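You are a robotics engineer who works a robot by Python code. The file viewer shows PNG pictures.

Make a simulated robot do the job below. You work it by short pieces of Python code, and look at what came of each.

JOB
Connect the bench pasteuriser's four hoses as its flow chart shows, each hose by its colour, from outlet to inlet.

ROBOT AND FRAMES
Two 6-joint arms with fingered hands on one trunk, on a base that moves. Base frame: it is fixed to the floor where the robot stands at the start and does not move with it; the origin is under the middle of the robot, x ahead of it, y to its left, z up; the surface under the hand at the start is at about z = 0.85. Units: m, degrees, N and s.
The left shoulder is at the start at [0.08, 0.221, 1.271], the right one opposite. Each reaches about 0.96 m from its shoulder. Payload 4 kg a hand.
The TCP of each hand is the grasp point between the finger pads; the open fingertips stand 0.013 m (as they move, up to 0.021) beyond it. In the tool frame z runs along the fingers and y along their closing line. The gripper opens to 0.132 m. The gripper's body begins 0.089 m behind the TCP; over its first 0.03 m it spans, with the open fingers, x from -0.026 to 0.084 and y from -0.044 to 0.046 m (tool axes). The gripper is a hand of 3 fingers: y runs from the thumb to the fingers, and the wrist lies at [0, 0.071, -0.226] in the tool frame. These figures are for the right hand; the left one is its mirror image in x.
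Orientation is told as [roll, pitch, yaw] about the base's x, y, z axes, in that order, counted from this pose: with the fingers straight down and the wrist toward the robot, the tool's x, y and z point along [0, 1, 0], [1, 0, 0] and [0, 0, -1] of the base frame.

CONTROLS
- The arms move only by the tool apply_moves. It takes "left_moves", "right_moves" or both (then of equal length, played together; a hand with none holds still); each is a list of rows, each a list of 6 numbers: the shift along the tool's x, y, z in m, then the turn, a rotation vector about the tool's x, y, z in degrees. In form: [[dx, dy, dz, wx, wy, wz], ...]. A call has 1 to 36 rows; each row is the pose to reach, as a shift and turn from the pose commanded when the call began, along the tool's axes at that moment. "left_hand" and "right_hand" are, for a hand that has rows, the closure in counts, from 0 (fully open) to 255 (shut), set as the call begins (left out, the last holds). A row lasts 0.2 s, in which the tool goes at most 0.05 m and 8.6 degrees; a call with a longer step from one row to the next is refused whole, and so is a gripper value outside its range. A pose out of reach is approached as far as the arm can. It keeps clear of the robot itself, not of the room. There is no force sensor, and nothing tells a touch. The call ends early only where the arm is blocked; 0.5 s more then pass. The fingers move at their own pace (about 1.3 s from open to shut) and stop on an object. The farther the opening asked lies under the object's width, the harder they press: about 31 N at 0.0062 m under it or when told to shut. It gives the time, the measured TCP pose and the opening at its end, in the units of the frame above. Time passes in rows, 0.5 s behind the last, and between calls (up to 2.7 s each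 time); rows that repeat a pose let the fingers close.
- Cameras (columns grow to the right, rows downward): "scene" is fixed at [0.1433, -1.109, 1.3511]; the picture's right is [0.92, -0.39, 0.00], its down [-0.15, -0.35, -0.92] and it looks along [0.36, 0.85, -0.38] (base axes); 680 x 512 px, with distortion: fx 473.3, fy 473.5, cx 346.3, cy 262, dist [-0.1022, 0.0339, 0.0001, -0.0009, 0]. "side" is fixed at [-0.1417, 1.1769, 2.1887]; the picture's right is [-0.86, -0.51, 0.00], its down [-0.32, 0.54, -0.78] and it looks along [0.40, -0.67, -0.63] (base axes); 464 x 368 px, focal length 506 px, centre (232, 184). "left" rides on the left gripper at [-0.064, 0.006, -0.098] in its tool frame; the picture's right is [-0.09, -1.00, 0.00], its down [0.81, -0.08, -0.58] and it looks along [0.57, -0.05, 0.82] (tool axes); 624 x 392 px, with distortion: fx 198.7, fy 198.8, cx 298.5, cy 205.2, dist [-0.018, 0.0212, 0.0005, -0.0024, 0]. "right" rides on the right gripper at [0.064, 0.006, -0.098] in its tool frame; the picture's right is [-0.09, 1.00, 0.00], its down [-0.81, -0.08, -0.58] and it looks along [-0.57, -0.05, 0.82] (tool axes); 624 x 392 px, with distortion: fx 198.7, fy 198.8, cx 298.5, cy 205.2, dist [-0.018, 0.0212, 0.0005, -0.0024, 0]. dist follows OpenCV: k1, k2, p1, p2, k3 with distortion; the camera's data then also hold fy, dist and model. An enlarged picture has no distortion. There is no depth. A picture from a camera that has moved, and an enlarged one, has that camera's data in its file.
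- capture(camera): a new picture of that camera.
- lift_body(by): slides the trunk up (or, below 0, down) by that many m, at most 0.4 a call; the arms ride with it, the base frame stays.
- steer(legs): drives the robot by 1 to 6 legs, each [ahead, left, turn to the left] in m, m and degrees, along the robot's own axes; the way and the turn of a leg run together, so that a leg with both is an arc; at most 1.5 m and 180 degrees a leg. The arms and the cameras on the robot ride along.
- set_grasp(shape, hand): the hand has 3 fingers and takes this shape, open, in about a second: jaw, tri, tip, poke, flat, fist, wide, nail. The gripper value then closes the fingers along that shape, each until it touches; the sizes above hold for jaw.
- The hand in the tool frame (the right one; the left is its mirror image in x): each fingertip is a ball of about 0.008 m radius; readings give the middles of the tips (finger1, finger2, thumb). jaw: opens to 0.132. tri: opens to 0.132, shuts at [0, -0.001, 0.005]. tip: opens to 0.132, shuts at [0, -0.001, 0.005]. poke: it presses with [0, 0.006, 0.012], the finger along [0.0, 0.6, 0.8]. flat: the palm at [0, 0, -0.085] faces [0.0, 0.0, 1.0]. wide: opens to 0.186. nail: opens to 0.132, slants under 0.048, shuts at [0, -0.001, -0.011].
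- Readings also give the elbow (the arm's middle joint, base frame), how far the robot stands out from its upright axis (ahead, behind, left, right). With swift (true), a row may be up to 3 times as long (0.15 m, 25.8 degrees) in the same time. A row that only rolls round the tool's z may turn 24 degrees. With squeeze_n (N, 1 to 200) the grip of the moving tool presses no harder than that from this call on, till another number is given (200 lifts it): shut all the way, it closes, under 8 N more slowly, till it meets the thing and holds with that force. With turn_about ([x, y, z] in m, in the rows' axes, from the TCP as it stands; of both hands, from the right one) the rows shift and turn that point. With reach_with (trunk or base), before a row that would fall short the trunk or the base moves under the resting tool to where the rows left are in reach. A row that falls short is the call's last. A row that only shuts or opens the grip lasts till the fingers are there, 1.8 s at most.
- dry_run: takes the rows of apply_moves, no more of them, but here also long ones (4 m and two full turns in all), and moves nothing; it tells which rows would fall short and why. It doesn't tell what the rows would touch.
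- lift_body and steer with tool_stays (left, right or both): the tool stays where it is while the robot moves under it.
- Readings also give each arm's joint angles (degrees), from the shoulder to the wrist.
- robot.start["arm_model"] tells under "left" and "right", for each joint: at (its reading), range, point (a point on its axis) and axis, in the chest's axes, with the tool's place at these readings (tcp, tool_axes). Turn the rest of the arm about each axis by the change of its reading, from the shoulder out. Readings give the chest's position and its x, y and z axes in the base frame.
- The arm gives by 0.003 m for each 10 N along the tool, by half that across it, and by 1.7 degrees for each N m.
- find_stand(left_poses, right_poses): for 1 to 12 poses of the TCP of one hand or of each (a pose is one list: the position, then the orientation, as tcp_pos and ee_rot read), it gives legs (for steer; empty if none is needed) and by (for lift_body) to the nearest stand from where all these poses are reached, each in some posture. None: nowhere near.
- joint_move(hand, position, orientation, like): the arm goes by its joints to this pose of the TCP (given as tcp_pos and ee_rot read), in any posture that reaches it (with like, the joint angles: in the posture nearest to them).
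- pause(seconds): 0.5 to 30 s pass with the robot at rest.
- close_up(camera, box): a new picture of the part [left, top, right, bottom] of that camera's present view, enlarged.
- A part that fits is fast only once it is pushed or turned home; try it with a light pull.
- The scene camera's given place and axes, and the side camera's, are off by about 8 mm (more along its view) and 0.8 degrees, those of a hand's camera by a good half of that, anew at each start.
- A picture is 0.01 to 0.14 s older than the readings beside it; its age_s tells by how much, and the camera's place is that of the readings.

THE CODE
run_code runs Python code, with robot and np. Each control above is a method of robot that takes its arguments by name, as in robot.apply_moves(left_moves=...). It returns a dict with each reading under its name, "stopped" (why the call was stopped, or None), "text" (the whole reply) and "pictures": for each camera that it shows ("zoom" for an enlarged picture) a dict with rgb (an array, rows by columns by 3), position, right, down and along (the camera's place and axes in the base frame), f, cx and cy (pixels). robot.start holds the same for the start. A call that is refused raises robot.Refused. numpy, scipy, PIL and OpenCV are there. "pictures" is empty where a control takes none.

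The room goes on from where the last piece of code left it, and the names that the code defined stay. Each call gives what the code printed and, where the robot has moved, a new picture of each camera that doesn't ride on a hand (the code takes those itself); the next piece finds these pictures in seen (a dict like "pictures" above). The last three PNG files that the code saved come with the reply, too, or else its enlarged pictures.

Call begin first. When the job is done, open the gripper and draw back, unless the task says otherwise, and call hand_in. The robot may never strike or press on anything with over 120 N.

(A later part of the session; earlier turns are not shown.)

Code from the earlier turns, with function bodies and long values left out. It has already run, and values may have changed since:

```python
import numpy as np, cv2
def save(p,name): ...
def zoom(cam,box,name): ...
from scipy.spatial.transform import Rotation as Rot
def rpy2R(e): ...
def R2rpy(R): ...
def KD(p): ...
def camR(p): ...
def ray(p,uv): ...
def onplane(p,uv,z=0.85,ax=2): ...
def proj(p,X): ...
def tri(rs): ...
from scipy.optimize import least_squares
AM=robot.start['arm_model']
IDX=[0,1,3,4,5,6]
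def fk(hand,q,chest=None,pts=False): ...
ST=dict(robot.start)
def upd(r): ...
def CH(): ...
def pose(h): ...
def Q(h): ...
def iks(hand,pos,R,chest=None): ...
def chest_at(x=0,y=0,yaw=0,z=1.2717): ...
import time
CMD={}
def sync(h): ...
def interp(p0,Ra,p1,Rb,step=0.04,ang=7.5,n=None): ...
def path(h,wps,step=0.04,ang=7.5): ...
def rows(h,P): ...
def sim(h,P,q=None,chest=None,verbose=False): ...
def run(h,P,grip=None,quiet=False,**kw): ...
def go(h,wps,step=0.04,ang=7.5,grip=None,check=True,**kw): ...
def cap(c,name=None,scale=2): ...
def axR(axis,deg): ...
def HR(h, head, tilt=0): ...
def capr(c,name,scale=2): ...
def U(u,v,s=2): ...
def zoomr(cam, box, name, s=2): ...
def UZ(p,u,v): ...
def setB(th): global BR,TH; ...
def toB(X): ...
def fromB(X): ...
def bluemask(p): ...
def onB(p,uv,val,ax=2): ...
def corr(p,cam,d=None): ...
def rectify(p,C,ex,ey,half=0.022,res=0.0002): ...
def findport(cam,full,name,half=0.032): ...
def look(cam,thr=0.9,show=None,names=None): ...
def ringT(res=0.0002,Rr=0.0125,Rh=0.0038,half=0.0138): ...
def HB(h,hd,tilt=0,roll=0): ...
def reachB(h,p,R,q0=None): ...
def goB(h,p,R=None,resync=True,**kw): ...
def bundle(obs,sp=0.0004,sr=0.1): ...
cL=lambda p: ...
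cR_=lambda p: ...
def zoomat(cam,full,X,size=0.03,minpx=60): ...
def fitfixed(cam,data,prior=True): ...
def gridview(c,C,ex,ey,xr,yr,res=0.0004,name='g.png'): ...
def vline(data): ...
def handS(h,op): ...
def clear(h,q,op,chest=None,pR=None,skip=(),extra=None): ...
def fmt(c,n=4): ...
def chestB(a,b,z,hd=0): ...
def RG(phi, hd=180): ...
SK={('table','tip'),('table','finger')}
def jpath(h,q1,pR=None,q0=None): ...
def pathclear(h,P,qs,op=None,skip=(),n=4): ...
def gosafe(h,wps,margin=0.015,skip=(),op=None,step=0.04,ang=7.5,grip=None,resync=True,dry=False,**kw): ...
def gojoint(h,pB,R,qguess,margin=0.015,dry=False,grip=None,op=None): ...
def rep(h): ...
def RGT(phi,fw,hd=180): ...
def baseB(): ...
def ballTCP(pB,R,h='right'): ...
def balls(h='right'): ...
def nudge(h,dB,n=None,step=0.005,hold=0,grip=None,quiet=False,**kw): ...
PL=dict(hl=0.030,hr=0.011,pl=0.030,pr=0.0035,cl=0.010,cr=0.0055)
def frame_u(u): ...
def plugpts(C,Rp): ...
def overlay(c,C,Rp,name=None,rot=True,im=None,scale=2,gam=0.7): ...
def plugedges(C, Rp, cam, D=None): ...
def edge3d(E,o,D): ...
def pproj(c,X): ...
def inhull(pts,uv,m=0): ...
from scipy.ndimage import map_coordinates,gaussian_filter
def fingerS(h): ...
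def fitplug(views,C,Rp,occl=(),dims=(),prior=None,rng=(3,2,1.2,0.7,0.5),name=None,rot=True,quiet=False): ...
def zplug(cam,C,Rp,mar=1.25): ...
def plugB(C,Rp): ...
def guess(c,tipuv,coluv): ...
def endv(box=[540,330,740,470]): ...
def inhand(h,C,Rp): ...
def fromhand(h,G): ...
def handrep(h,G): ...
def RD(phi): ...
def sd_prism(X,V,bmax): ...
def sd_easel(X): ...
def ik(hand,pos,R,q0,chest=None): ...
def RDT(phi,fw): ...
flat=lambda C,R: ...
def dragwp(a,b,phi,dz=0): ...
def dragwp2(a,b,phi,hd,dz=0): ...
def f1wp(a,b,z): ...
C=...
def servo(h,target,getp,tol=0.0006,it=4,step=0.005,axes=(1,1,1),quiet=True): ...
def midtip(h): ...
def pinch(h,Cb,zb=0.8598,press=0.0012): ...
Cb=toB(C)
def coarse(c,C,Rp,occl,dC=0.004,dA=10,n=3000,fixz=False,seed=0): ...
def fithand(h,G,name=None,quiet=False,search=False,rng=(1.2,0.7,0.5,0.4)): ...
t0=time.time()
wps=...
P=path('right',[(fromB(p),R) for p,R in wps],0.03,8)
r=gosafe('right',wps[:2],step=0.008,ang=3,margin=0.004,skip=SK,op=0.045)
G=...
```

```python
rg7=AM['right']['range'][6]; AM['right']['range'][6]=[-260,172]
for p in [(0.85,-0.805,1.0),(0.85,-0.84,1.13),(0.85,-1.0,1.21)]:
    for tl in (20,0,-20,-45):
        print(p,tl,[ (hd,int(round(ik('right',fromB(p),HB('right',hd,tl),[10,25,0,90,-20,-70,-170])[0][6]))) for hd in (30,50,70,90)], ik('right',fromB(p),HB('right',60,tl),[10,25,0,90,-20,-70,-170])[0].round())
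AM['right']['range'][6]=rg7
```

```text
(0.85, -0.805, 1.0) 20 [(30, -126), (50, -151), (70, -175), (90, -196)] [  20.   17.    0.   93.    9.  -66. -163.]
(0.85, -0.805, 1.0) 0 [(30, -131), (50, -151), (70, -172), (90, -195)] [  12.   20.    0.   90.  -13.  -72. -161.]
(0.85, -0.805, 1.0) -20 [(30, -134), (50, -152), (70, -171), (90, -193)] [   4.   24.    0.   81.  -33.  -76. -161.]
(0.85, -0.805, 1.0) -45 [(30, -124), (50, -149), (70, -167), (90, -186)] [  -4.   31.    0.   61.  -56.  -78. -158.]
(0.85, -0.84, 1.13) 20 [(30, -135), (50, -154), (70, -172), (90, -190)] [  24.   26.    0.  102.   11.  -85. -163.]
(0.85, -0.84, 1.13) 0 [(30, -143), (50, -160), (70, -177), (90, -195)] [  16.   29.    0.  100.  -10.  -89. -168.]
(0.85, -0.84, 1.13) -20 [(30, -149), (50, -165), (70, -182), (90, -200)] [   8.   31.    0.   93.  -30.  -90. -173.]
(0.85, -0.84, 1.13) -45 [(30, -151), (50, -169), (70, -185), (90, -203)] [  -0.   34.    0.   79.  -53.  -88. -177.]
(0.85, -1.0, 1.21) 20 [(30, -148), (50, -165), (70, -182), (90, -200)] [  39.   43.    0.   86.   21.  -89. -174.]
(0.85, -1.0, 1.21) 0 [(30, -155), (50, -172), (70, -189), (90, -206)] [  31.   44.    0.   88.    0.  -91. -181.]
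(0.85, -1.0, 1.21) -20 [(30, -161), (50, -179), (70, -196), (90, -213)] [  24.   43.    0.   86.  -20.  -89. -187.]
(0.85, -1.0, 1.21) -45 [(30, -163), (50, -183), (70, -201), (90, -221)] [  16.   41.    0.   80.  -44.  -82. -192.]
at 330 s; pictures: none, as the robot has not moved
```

```python
r=gosafe('right',[((0.835,-0.80,0.93),HB('right',69,-5)),((0.845,-0.805,1.0),HB('right',68,-15))],step=0.008,ang=3,margin=0.004,skip=SK,op=0.045)
if r:
    G=fithand('right',G)
    ch=(CH()[0]+[0,0,0.095],CH()[1]); print(fmt(clear('right',Q('right'),0.045,ch)))
    r=upd(robot.lift_body(by=0.095)); sync('right'); sync('left'); rep('right'); G=fithand('right',G); print(ST['right_fingertips'])
    R22=capr('right','r.png')
```

```text
plan right 18 rows ik 0.0 jump 1 end [   6.   21.    0.   88.  -23.  -73. -170.] cooler/finger:28 easel/cam:28 coolerT/fore:32 cooler/palm:34
right t 334.0 B [ 0.8474 -0.8055  1.0018] open 0.0179 errB mm [ 2.4 -0.5  1.8] deg [-0.2  0.2 -0.1] q [   6.4   20.5    0.    88.8  -23.   -73.4 -169.8] chest z 1.4818
fit n [89] rms 0.089 sd mm [0.03 0.06 0.13] deg [0.31 0.21 0.07] {}
C [ 0.8481 -0.804   1.0148] head -106.8 pitch 19.9 roll -4.4 inhand mm [  1.8  -0.1 -12.9] yaw -5.0 pitch-up 4.7
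easel/finger:51 wall/finger:51 easel/tip:52 wall/palm:57
right t 335.7 B [ 0.8458 -0.8069  1.0964] open 0.0176 errB mm [0. 0. 0.] deg [0. 0. 0.] q [   6.5   20.5    0.    88.6  -22.8  -73.2 -169.7] chest z 1.5782
fit n [74] rms 0.073 sd mm [0.03 0.06 0.16] deg [0.35 0.24 0.09] {}
C [ 0.8476 -0.8056  1.1078] head -107.0 pitch 18.6 roll -9.3 inhand mm [  1.2  -1.2 -11.5] yaw -4.8 pitch-up 3.6
[[0.0117, 0.0148, -0.0117], [-0.0119, 0.0157, -0.0115], [0.0006, -0.0171, -0.0123]]
at 336 s; pictures: scene, side, r.png
```

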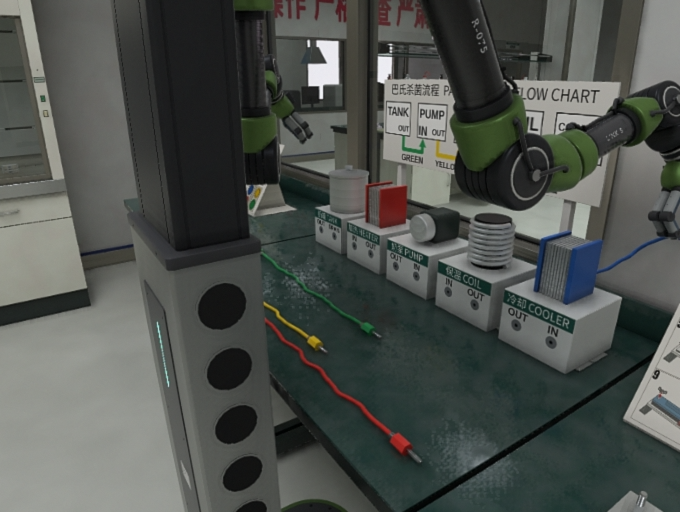

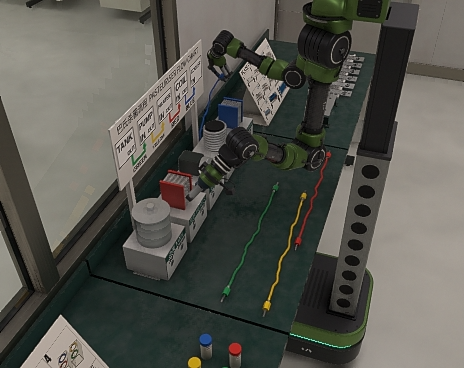

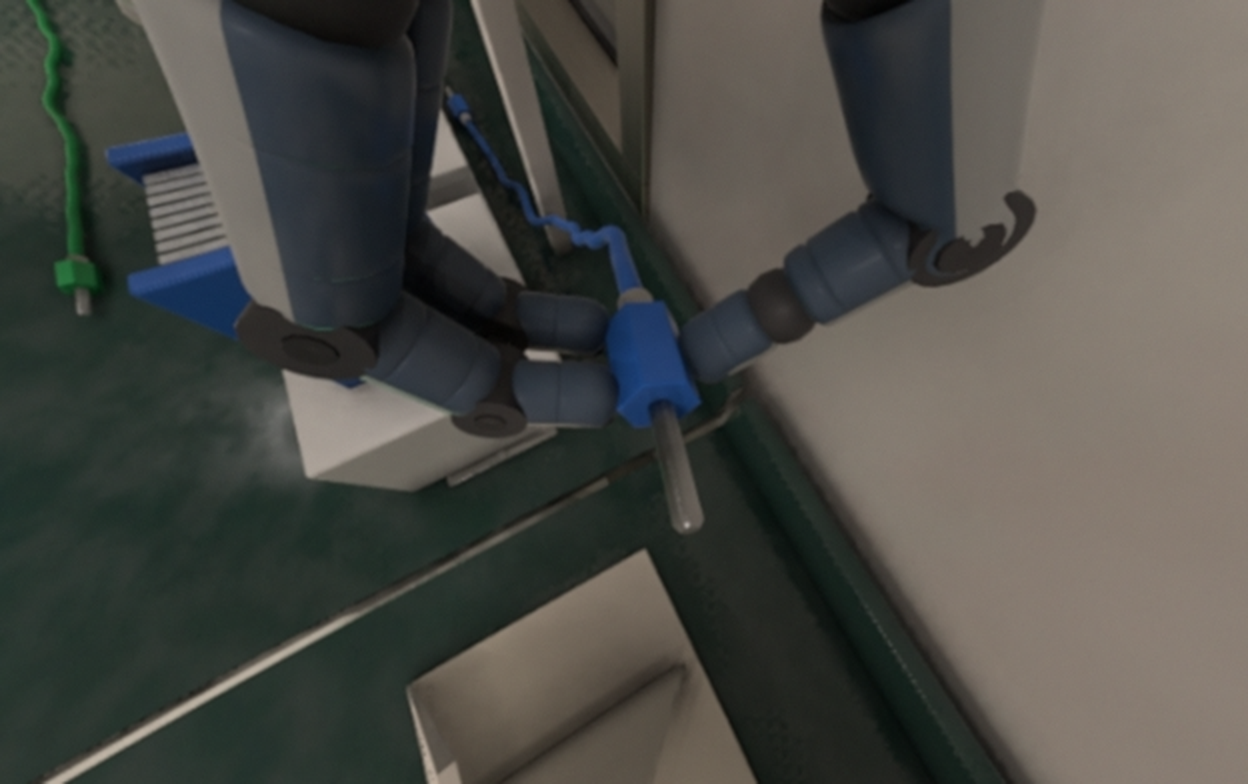

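```python
print('far',onB(cR_(R22),U(457,103),0.859))
r=gosafe('right',[((0.83,-0.84,1.18),HB('right',61,-28)),((0.81,-0.90,1.225),HB('right',53,-38))],step=0.008,ang=2,margin=0.01,skip=SK,op=0.045)
if r:
    G=fithand('right',G); print(ST['right_fingertips'])
    R23=capr('right','r.png')
```

```text
far [ 0.8463 -0.3092  0.859 ]
plan right 22 rows ik 0.0169 jump 1 end [   8.   31.    0.   85.  -49.  -89. -172.] easel/tip:37 chart/wrist:41 easel/finger:41 wall/finger:50
NOT RUN
at 336 s; pictures: none, as the robot has not moved
```

```python
def besthd(p,tl,hmax=70,lim=-169):
    q=Q('right')
    for hd in range(hmax,0,-2):
        q,e=ik('right',fromB(p),HB('right',hd,tl),q)
        if e<1e-3 and q[6]>lim: return hd
wp=[]
for p,tl in [((0.83,-0.84,1.18),-25),((0.81,-0.90,1.225),-33)]:
    hd=besthd(p,tl); print(hd); wp.append((p,HB('right',hd,tl)))
r=gosafe('right',wp,step=0.008,ang=2,margin=0.01,skip=SK,op=0.045)
if r:
    G=fithand('right',G); print(ST['right_fingertips'])
    R23=capr('right','r.png')
```

```text
56
42
plan right 22 rows ik 0.0 jump 1 end [  10.   34.    0.   84.  -47.  -95. -168.] easel/tip:38 easel/finger:42 chart/wrist:48 wall/finger:50
right t 340.5 B [ 0.8112 -0.8987  1.227 ] open 0.0167 errB mm [1.2 1.3 2. ] deg [-0.1 -0.2  0. ] q [   9.9   33.5    0.    85.3  -47.   -95.3 -168.4] chest z 1.5773
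fit n [68] rms 0.092 sd mm [0.03 0.05 0.17] deg [0.41 0.26 0.09] {}
C [ 0.8158 -0.8948  1.2377] head -133.2 pitch 36.6 roll -10.6 inhand mm [  0.7  -0.2 -12.2] yaw -4.0 pitch-up 3.8
[[0.0123, 0.0148, -0.011], [-0.0124, 0.0159, -0.0114], [0.0006, -0.0171, -0.0123]]
at 341 s; pictures: scene, side, r.png
```

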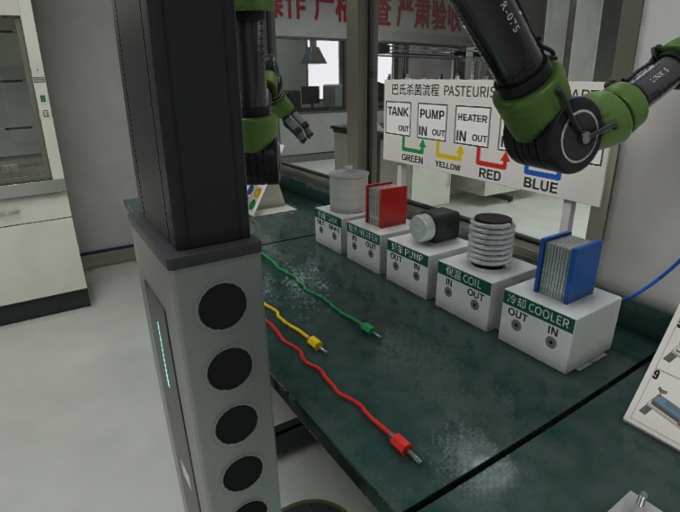

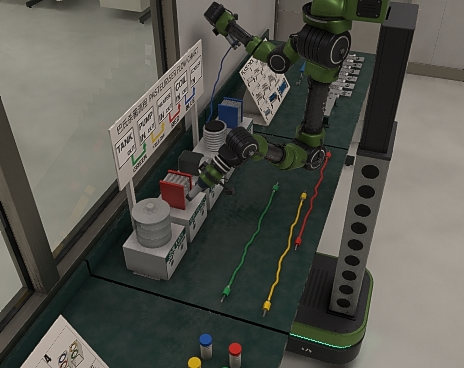

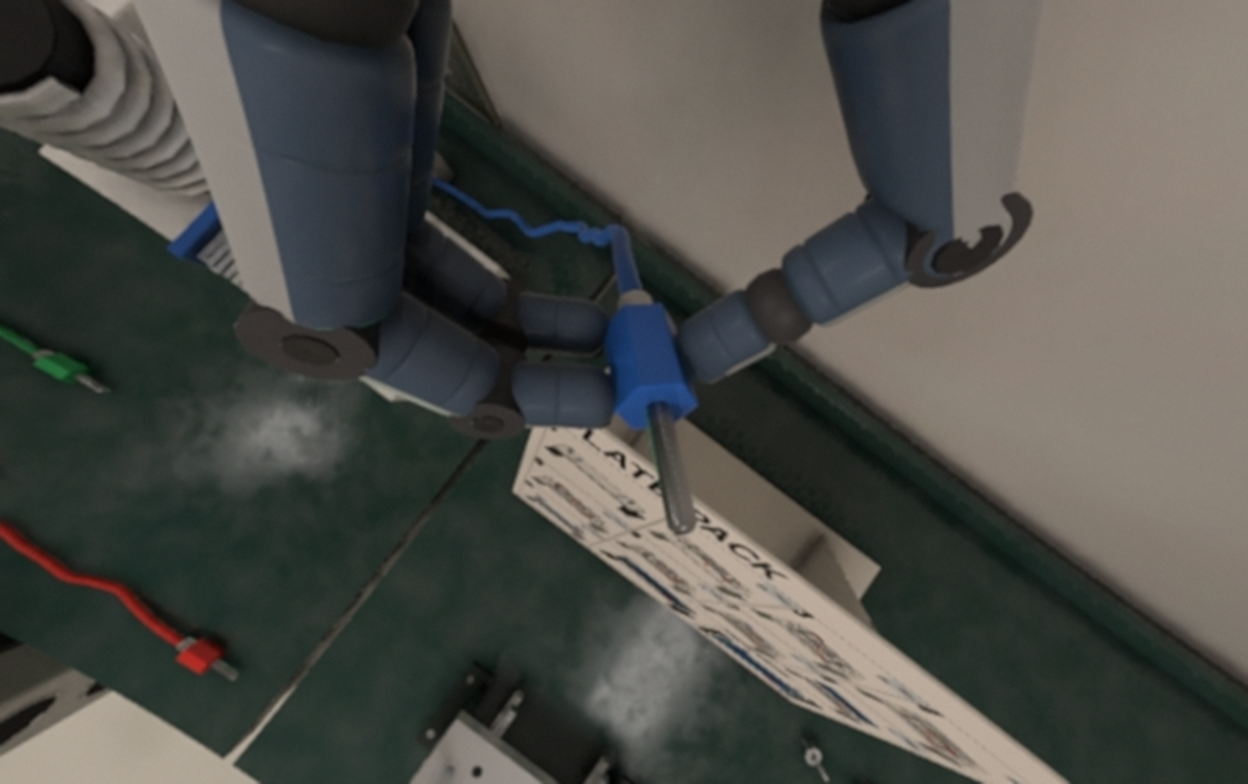

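```python
print('hose',onB(cR_(R23),U(437,183),0.857),onB(cR_(R23),U(480,211),0.86))
wp=[]
for p,tl in [((0.79,-0.95,1.255),-35)]:
    hd=besthd(p,tl); print(hd); wp.append((p,HB('right',hd,tl)))
r=gosafe('right',wp,step=0.005,ang=2,margin=0.01,skip=SK,op=0.045)
if r:
    G=fithand('right',G); print(ST['right_fingertips'])
    R24=capr('right','r.png')
```

```text
hose [ 0.8672 -0.5578  0.857 ] [ 0.8717 -0.6212  0.86  ]
32
plan right 13 rows ik 0.0 jump 1 end [  15.   38.    0.   81.  -50.  -99. -167.] wall/wrist:45 wall/flange:58 wall/palm:61 wall/finger:82
right t 343.7 B [ 0.7899 -0.9509  1.2546] open 0.0167 errB mm [-0.1 -0.9 -0.4] deg [-0.2  0.2 -0. ] q [  15.5   38.     0.    81.5  -50.5  -99.2 -168.1] chest z 1.5773
fit n [49] rms 0.122 sd mm [0.05 0.1  0.26] deg [0.7  0.58 0.15] {}
C [ 0.7956 -0.9477  1.2645] head -144.8 pitch 37.3 roll -3.5 inhand mm [  0.3  -0.4 -11.9] yaw -2.6 pitch-up 2.0
[[0.012, 0.0149, -0.0125], [-0.0124, 0.0159, -0.0114], [0.0006, -0.0171, -0.0123]]
at 344 s; pictures: scene, side, r.png
```

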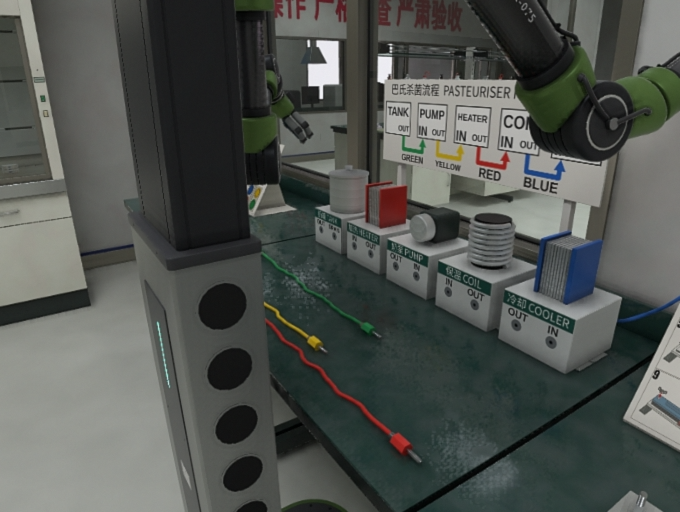

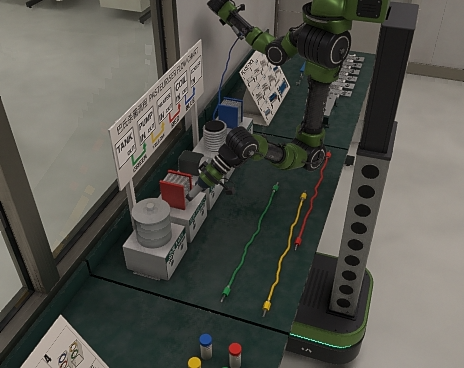

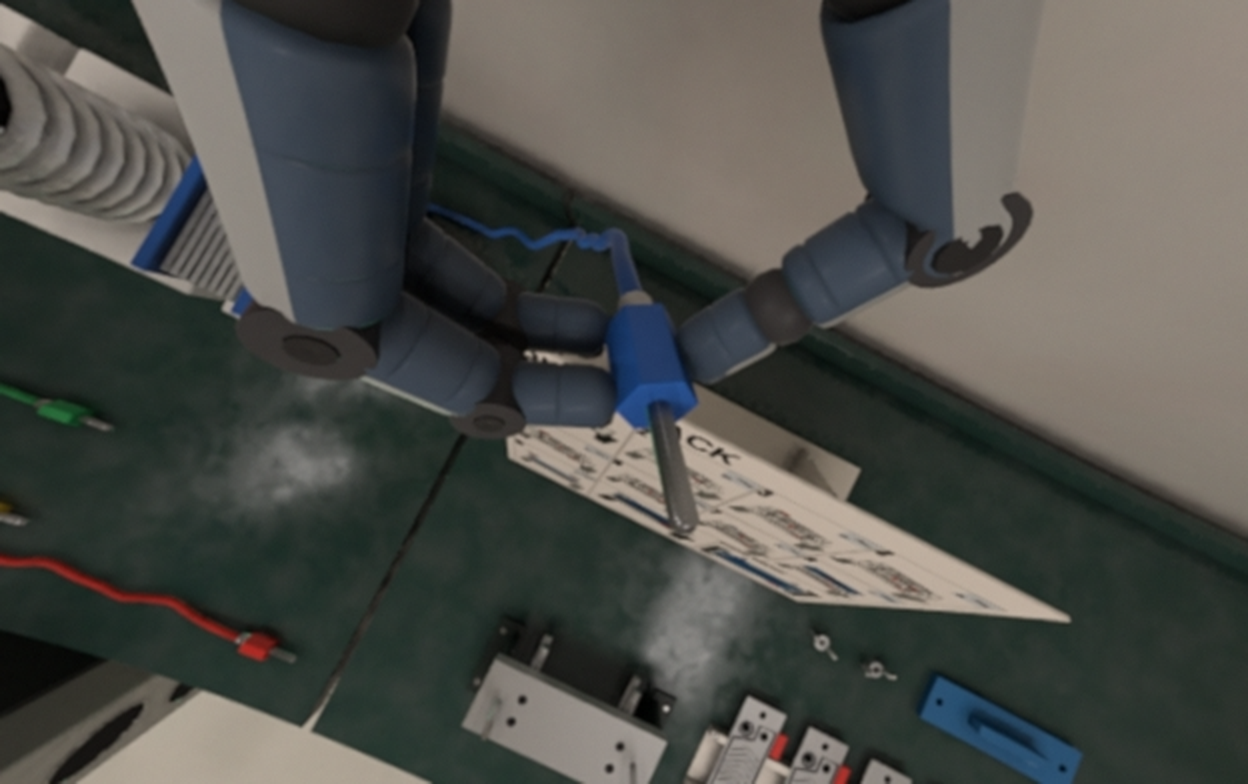

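```python
def ikdir(h,pB,xdir,q0,lim7=168,chest=None,w=0.1):
    rg=np.array(AM[h]['range'])[IDX].astype(float); rg[5]=[-lim7,lim7]; rg[4]=[-108,108]; q0=np.array(q0,float)
    xd=fromB(xdir)/np.linalg.norm(xdir)
    def f(x):
        q=np.zeros(7);q[IDX]=x; p,R=fk(h,q,chest); return np.r_[p-fromB(pB),w*(R[:,0]-xd),0.0001*(x-q0[IDX])]
    s=least_squares(f,np.clip(q0[IDX],rg[:,0]+.01,rg[:,1]-.01),bounds=(rg[:,0],rg[:,1]),x_scale=50); q=np.zeros(7);q[IDX]=s.x; return q
q=Q('right'); QS=[]
for p,xd in [((0.80,-0.90,1.33),(-0.45,-0.3,0.85)),((0.82,-0.84,1.40),(-0.3,-0.1,0.95)),((0.80,-0.80,1.42),(-0.3,0,0.95)),((0.70,-0.80,1.40),(-0.3,0,0.95)),((0.62,-0.79,1.38),(-0.3,0,0.95))]:
    q=ikdir('right',p,xd,q); pp,R=fk('right',q); QS.append((toB(pp),R)); print(q.round(),toB(pp),'x',toB(R[:,0]),'z',toB(R[:,2]),fmt(clear('right',q,0.045)))
```

```text
[   7.   50.    0.   59.  -72. -108. -168.] [ 0.8072 -0.9017  1.325 ] x [-0.5207 -0.1776  0.835 ] z [-0.7444 -0.3844 -0.546 ] wall/wrist:-39 wall/flange:-16 wall/fore:4 wall/palm:30
[  -1.   56.    0.   49.  -91. -108. -168.] [ 0.8332 -0.8429  1.3928] x [-0.4328  0.0782  0.8981] z [-0.7662 -0.5569 -0.3207] wall/wrist:-66 wall/flange:-44 wall/fore:-22 wall/palm:0
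[  -5.   50.    0.   60. -102. -108. -168.] [ 0.8137 -0.8021  1.4109] x [-0.5251  0.2167  0.823 ] z [-0.7191 -0.6302 -0.2929] wall/wrist:-37 wall/flange:-16 wall/fore:6 chart/fore:14
[  10.  -26.    0.  140. -118.   10. -149.] [ 0.7001 -0.8     1.3995] x [-0.3244  0.0059  0.9459] z [ 0.721  -0.6458  0.2514] chart/finger:179 chart/tip:197 chart/palm:212 wall/finger:225
[   1.  -42.    0.  146. -121.   -6. -149.] [ 0.6201 -0.79    1.3801] x [-0.2989 -0.0005  0.9543] z [ 0.6634 -0.719   0.2074] chart/finger:235 chart/tip:248 chart/palm:276 postR/finger:280
at 344 s; pictures: none, as the robot has not moved
```

```python
def ikpos(h,pB,qw,q0,off=np.zeros(3)):
    rg=np.array(AM[h]['range'])[[0,1,3]].astype(float)
    def mk(x): return np.array([x[0],x[1],0,x[2],*qw])
    s=least_squares(lambda x:fk(h,mk(x))[0]+off-fromB(pB),np.clip(np.array(q0)[[0,1,3]],rg[:,0]+.01,rg[:,1]-.01),bounds=(rg[:,0],rg[:,1]),x_scale=50); return mk(s.x),np.linalg.norm(s.fun)
def wristpath(h,keys,n):
    # keys: list of (posB, wrist joints); starts from present
    sync(h); q=Q(h); p0,R0_=CMD[h]; pf,Rf=fk(h,q); off=p0-pf; dR=R0_@Rf.T; cur=(toB(p0),q[4:].copy()); P=[];qs=[];w=0
    for (p1,w1),m in zip(keys,n):
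        p1=np.array(p1,float);w1=np.array(w1,float)
        for k in range(1,m+1):
            t=k/m; p=cur[0]+(p1-cur[0])*t; q,e=ikpos(h,p,cur[1]+(w1-cur[1])*t,q,off); w=max(w,e); P.append((fromB(p),dR@fk(h,q)[1])); qs.append(q)
        cur=(p1,w1)
    return P,qs,w
P,qs,w=wristpath('right',[((0.82,-0.93,1.31),(-60,-65,-165)),((0.84,-0.88,1.39),(-90,-35,-165))],[16,16]); print(w,fmt(pathclear('right',P,qs,0.045)))
for (p,R),q in list(zip(P,qs))[3::4]: print(q.round(),toB(p),'x',toB(R[:,0]),'z',toB(R[:,2]))
```

```text
8.8469211876658e-09 wall/wrist:57 wall/flange:67 wall/finger:77 wall/palm:77
[  13.   31.    0.   94.  -53.  -91. -167.] [ 0.7974 -0.9457  1.2685] x [-0.7368 -0.4385  0.5147] z [-0.3018 -0.4679 -0.8307]
[  11.   26.    0.  101.  -55.  -82. -167.] [ 0.8049 -0.9405  1.2823] x [-0.7476 -0.4555  0.4833] z [-0.15   -0.5932 -0.791 ]
[   9.   22.    0.  106.  -58.  -74. -166.] [ 0.8125 -0.9352  1.2961] x [-0.7426 -0.4742  0.473 ] z [-0.0194 -0.6907 -0.7228]
[   8.   19.    0.  109.  -60.  -65. -165.] [ 0.82 -0.93  1.31] x [-0.7284 -0.4908  0.4781] z [ 0.0961 -0.7641 -0.6379]
[   5.   16.    0.  110.  -68.  -58. -165.] [ 0.825  -0.9175  1.33  ] x [-0.7016 -0.4455  0.5562] z [ 0.1521 -0.8562 -0.4937]
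[   3.   13.    0.  110.  -75.  -50. -165.] [ 0.83  -0.905  1.35 ] x [-0.6716 -0.3819  0.635 ] z [ 0.2042 -0.9192 -0.3368]
[   2.   11.    0.  110.  -82.  -42. -165.] [ 0.835  -0.8925  1.37  ] x [-0.6393 -0.2994  0.7082] z [ 0.2534 -0.9517 -0.1735]
[   2.   10.    0.  110.  -90.  -35. -165.] [ 0.84 -0.88  1.39] x [-0.6057 -0.1995  0.7702] z [ 0.3001 -0.9539 -0.011 ]
at 344 s; pictures: none, as the robot has not moved
```

```python
P,qs,w=wristpath('right',[((0.80,-0.93,1.31),(-60,-65,-165)),((0.80,-0.87,1.40),(-95,-35,-160))],[16,20]); print(w,fmt(pathclear('right',P,qs,0.045)),toB(P[-1][1][:,0]))
r=run('right',P)
G=fithand('right',G); print(ST['right_fingertips'])
R25=capr('right','r.png')
z=zoom('side',[170,0,330,160],'z2.png')
```

```text
1.1616108770028243e-08 wall/wrist:59 wall/flange:69 wall/palm:79 wall/fore:98 [-0.6562 -0.1962  0.7287]
right t 351.6 B [ 0.8016 -0.869   1.4012] open 0.0159 errB mm [1.6 1.  1.2] deg [ 0.2 -0.   0.2] q [   0.5    4.     0.   116.6  -95.   -35.2 -159.9] chest z 1.5774
fit n [73] rms 0.078 sd mm [0.14 0.1  0.07] deg [0.33 0.19 0.11] {}
C [ 0.7968 -0.8617  1.4008] head 170.6 pitch 48.4 roll -19.9 inhand mm [ 1.4  1.8 -8.4] yaw -5.4 pitch-up 17.0
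[[0.0121, 0.0138, -0.0126], [-0.0124, 0.0159, -0.0114], [-0.0001, -0.0158, -0.0136]]
at 352 s; pictures: scene, side, r.png, z2.png
```

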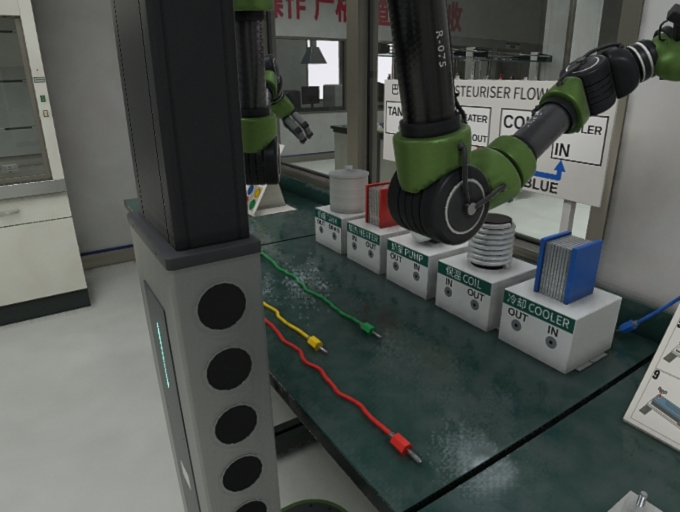

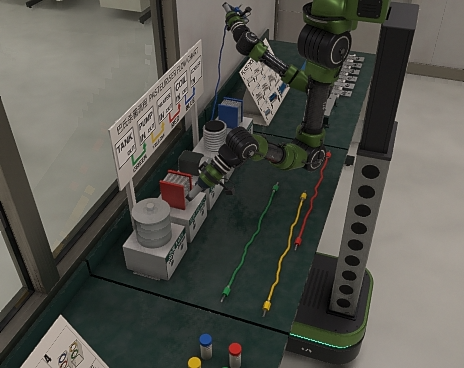

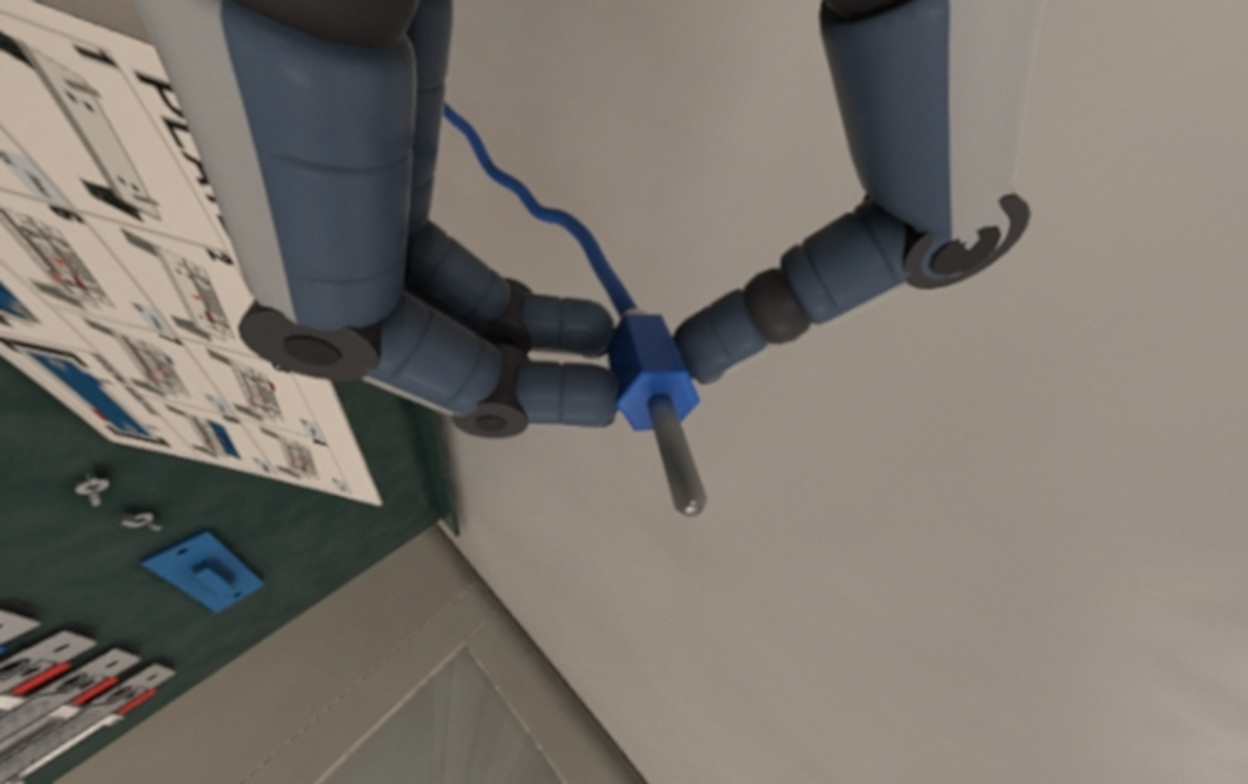

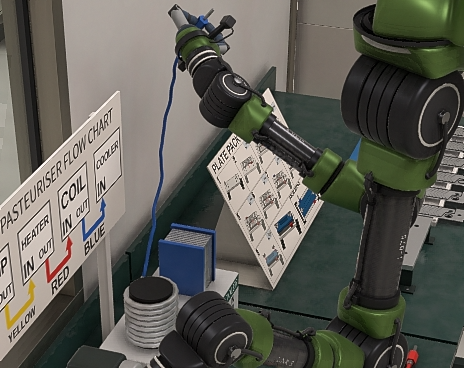

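```python
nudge('right',(0,0,0),grip=255,squeeze_n=18,hold=3,quiet=True)
G=fithand('right',G,'a.png'); print(ST['right_fingertips'])
r=gosafe('right',[((0.78,-0.80,1.39),None)],step=0.006,ang=2,margin=0.01,op=0.045)
G=fithand('right',G); print(ST['right_fingertips'])
z=zoom('scene',[560,230,680,390],'z2.png')
```

```text
fit n [73] rms 0.076 sd mm [0.14 0.09 0.07] deg [0.34 0.18 0.11] {}
C [ 0.7962 -0.8616  1.4006] head 168.8 pitch 47.8 roll -18.7 inhand mm [ 1.7  2.1 -8.6] yaw -5.3 pitch-up 18.4
[[0.0121, 0.0138, -0.0126], [-0.0115, 0.0153, -0.0124], [-0.0004, -0.015, -0.0131]]
plan right 13 rows ik 0.0 jump 1 end [ -11.    2.    0.  117. -101.  -45. -160.] chart/palm:93 chart/flange:103 chart/finger:115 wall/finger:119
right t 356.7 B [ 0.7774 -0.8     1.3893] open 0.0151 errB mm [-2.6 -0.  -0.7] deg [-0.1 -0.  -0. ] q [ -10.5    1.2    0.   117.8 -100.8  -44.8 -159.6] chest z 1.5774
fit n [30] rms 0.114 sd mm [0.36 0.25 0.22] deg [0.75 0.47 0.31] {}
C [ 0.7725 -0.7927  1.3877] head 175.3 pitch 51.0 roll -29.4 inhand mm [ 0.6  2.7 -8.5] yaw -6.8 pitch-up 13.1
[[0.0121, 0.0138, -0.0126], [-0.0115, 0.0153, -0.0124], [-0.0004, -0.015, -0.0131]]
at 357 s; pictures: scene, side, a.png, z2.png
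```

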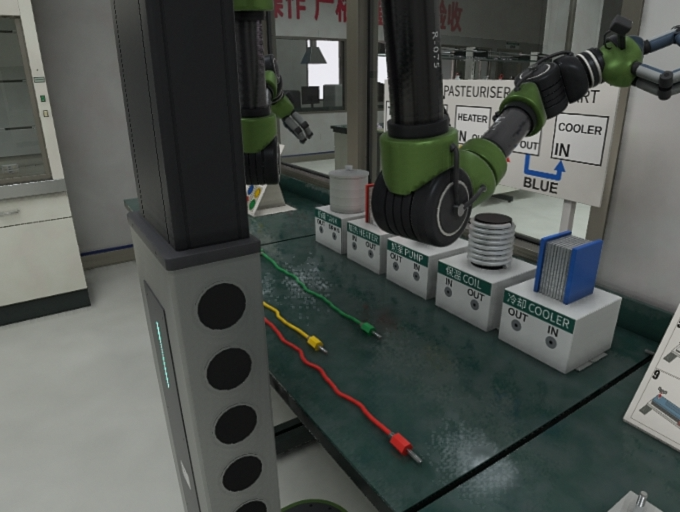

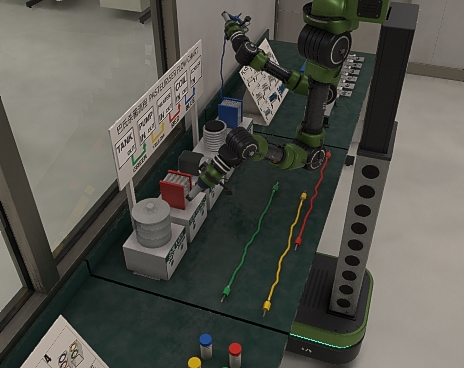

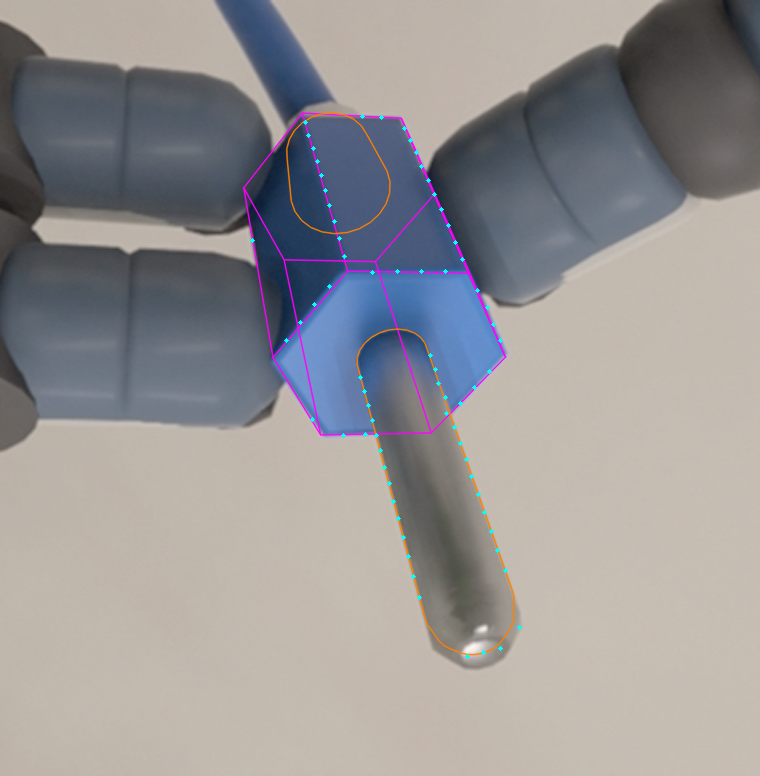

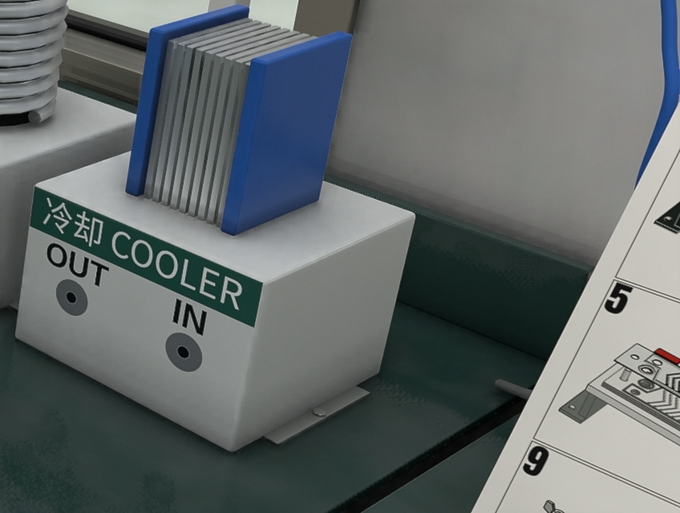

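```python
r=gosafe('right',[((0.76,-0.775,1.465),None)],step=0.006,ang=2,margin=0.01,op=0.045)
G=fithand('right',G,search=True); print(ST['right_fingertips'])
z=zoom('scene',[560,230,680,390],'z1.png')
z=zoom('side',[170,0,330,160],'z2.png')
```

```text
plan right 14 rows ik 0.011 jump 1 end [ -15.    5.    0.  125.  -96.  -46. -172.] chart/palm:97 chart/flange:108 chart/finger:119 wall/finger:143
NOT RUN
fit n [77] rms 0.071 sd mm [0.13 0.09 0.07] deg [0.29 0.17 0.1 ] {}
C [ 0.7753 -0.7911  1.3912] head 167.2 pitch 47.2 roll -18.2 inhand mm [ 0.9 -2.  -9.1] yaw -5.2 pitch-up 19.5
[[0.0121, 0.0138, -0.0126], [-0.0115, 0.0153, -0.0124], [-0.0004, -0.015, -0.0131]]
at 357 s; pictures: z1.png, z2.png
```

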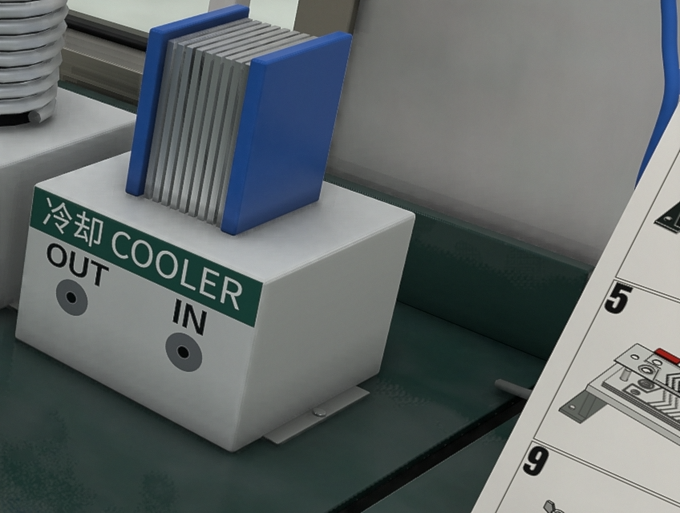

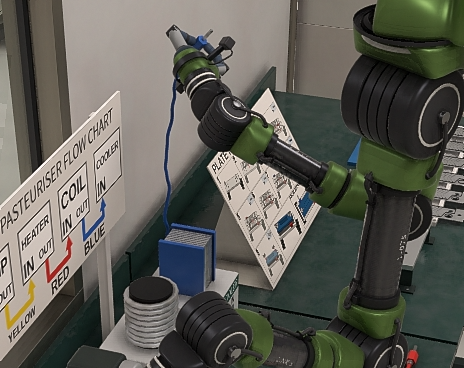

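```python
P,qs,w=wristpath('right',[((0.77,-0.775,1.465),(-103,-42,-158))],[14]); print(w,fmt(pathclear('right',P,qs,0.045)),toB(P[-1][1][:,0]),toB(P[-1][1][:,2]),qs[-1].round())
r=run('right',P)
G=fithand('right',G); print(ST['right_fingertips'])
z=zoom('scene',[560,230,680,390],'z1.png')
z=zoom('side',[170,0,330,160],'z2.png')
```

```text
7.033452562998734e-08 chart/palm:97 chart/flange:108 chart/finger:119 wall/finger:143 [-0.7579 -0.2524  0.6015] [ 0.3789 -0.921   0.0909] [ -13.    4.    0.  124. -103.  -42. -158.]
right t 360.3 B [ 0.7704 -0.776   1.4654] open 0.015 errB mm [ 0.4 -1.   0.4] deg [ 0.1 -0.  -0. ] q [ -13.2    4.     0.   124.8 -102.6  -42.  -158.5] chest z 1.5774
fit n [80] rms 0.095 sd mm [0.15 0.08 0.06] deg [0.33 0.17 0.12] {}
C [ 0.7657 -0.7669  1.4657] head 171.6 pitch 37.8 roll -22.5 inhand mm [  1.4  -0.4 -10.1] yaw -6.5 pitch-up 20.3
[[0.0121, 0.0138, -0.0126], [-0.0115, 0.0153, -0.0124], [-0.0004, -0.015, -0.0131]]
at 363 s; pictures: scene, side, z1.png, z2.png
```

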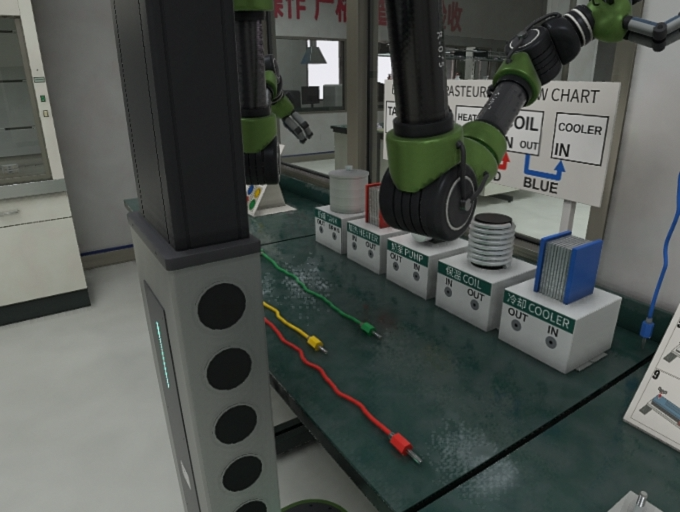

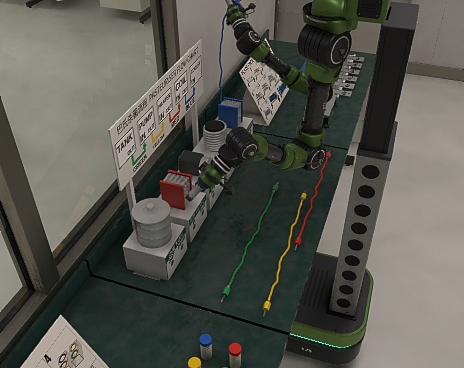

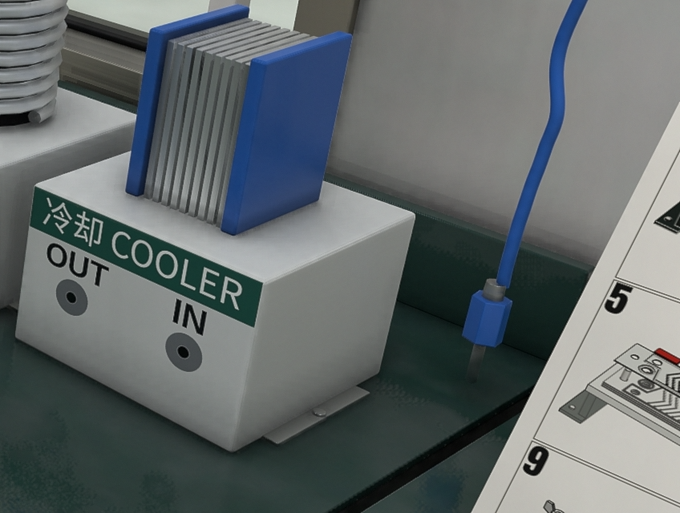

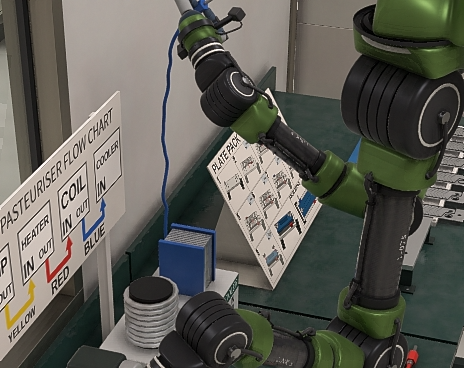

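```python
zs=robot.close_up(camera='scene',box=[560,230,680,390])['pictures']['zoom']
print(onB(corr(zs,'scene'),(473,380),0.852))
r=gosafe('right',[((0.77,-0.79,1.475),None)],step=0.005,margin=0.01,op=0.045)
r=upd(robot.steer(legs=[[-0.10,0,0]])); print(r['stopped'],baseB(),ST['right_opening']); sync('right'); sync('left')
z=zoom('scene',[500,230,680,420],'z1.png')
```

```text
[ 0.871  -0.7641  0.852 ]
plan right 4 rows ik 0.0 jump 1 end [ -11.    5.    0.  126. -100.  -40. -160.] chart/palm:141 chart/flange:142 chart/finger:153 wall/finger:157
right t 364.4 B [ 0.7707 -0.7904  1.4728] open 0.0142 errB mm [ 0.7 -0.4 -2.2] deg [-0.1 -0.  -0.1] q [ -10.9    4.3    0.   125.8 -100.   -40.  -160.1] chest z 1.5774
None (array([ 0.1178, -0.4534]), 0.8000000000000007) 0.0142
at 367 s; pictures: scene, side, z1.png
```

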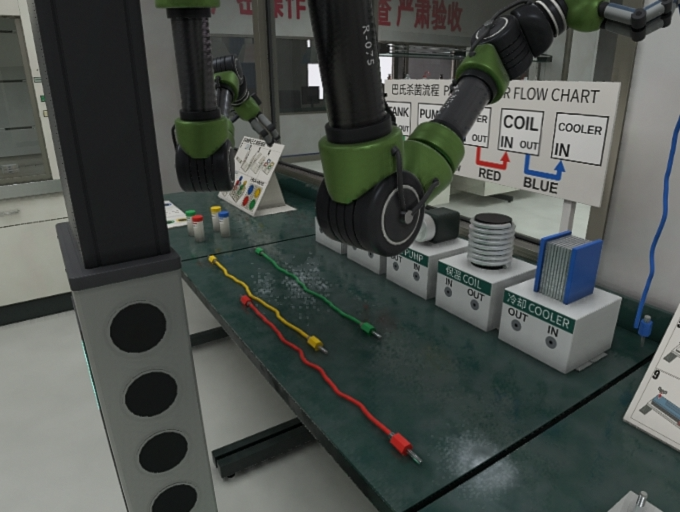

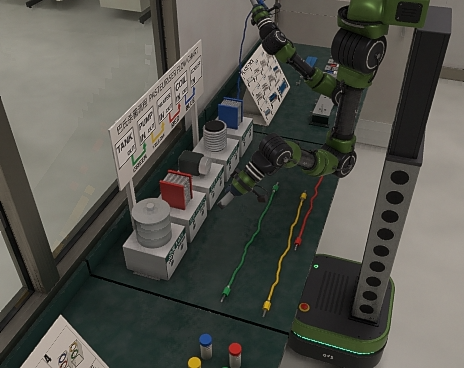

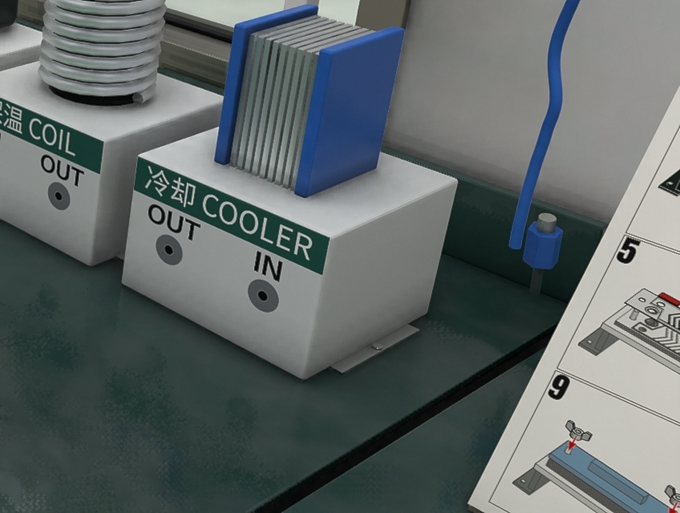

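```python
r=upd(robot.pause(seconds=6)); print(ST['right_opening'])
z=zoom('scene',[500,230,680,420],'z1.png')
```

```text
0.0141
at 375 s; pictures: scene, side, z1.png
```

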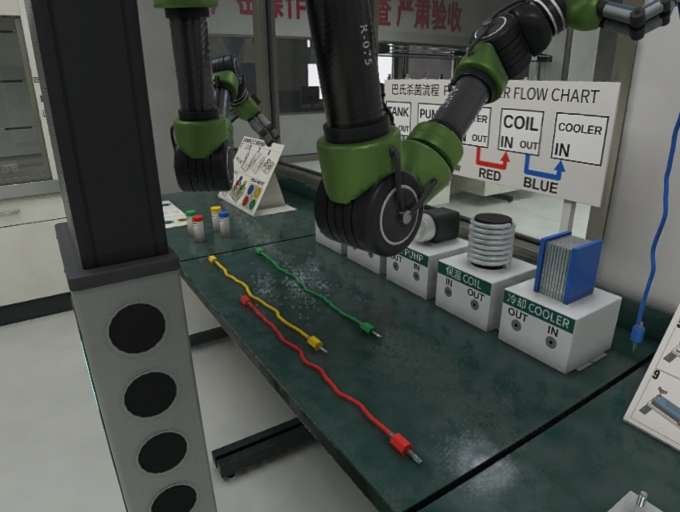

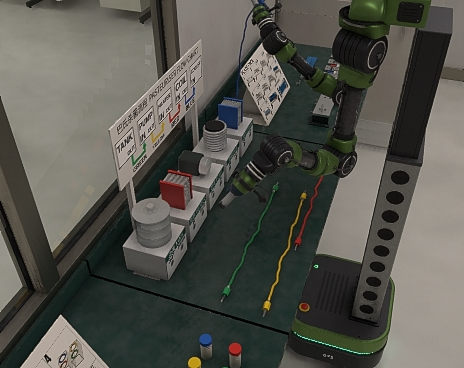

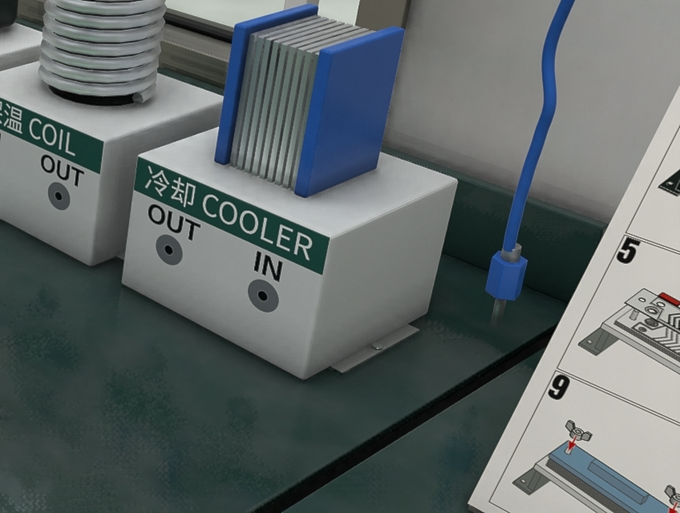

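```python
r=gosafe('right',[((0.671,-0.785,1.445),None)],step=0.005,margin=0.01,op=0.045)
G=fithand('right',G,'a.png',search=True); print(ST['right_fingertips'])
for i in range(2):
    r=upd(robot.steer(legs=[[-0.08,0,0]])); print(r['stopped'],baseB(),ST['right_opening']); sync('right'); sync('left')
r=upd(robot.pause(seconds=1))
z=zoom('scene',[470,250,680,450],'z1.png')
```

```text
plan right 6 rows ik 0.0 jump 2 end [ -12.    3.    0.  122. -106.  -42. -152.] chart/palm:212 chart/finger:224 chart/flange:226 chart/tip:242
right t 380.5 B [ 0.6716 -0.7864  1.4443] open 0.0142 errB mm [ 0.6 -1.4 -0.7] deg [0. 0. 0.] q [ -11.6    2.4    0.   122.6 -106.1  -41.7 -152.6] chest z 1.5776
fit n [80] rms 0.081 sd mm [0.13 0.08 0.05] deg [0.33 0.18 0.11] {}
C [ 0.6663 -0.7778  1.4457] head 172.2 pitch 37.6 roll -20.8 inhand mm [ 2.7 -0.8 -9.8] yaw -5.9 pitch-up 19.9
[[0.0121, 0.0138, -0.0126], [-0.0122, 0.0148, -0.0116], [-0.0001, -0.0145, -0.0123]]
None (array([ 0.0331, -0.4586]), 0.8000000000000007) 0.0142
None (array([-0.0457, -0.4572]), 0.5999999999999996) 0.0142
at 388 s; pictures: scene, side, a.png, z1.png
```

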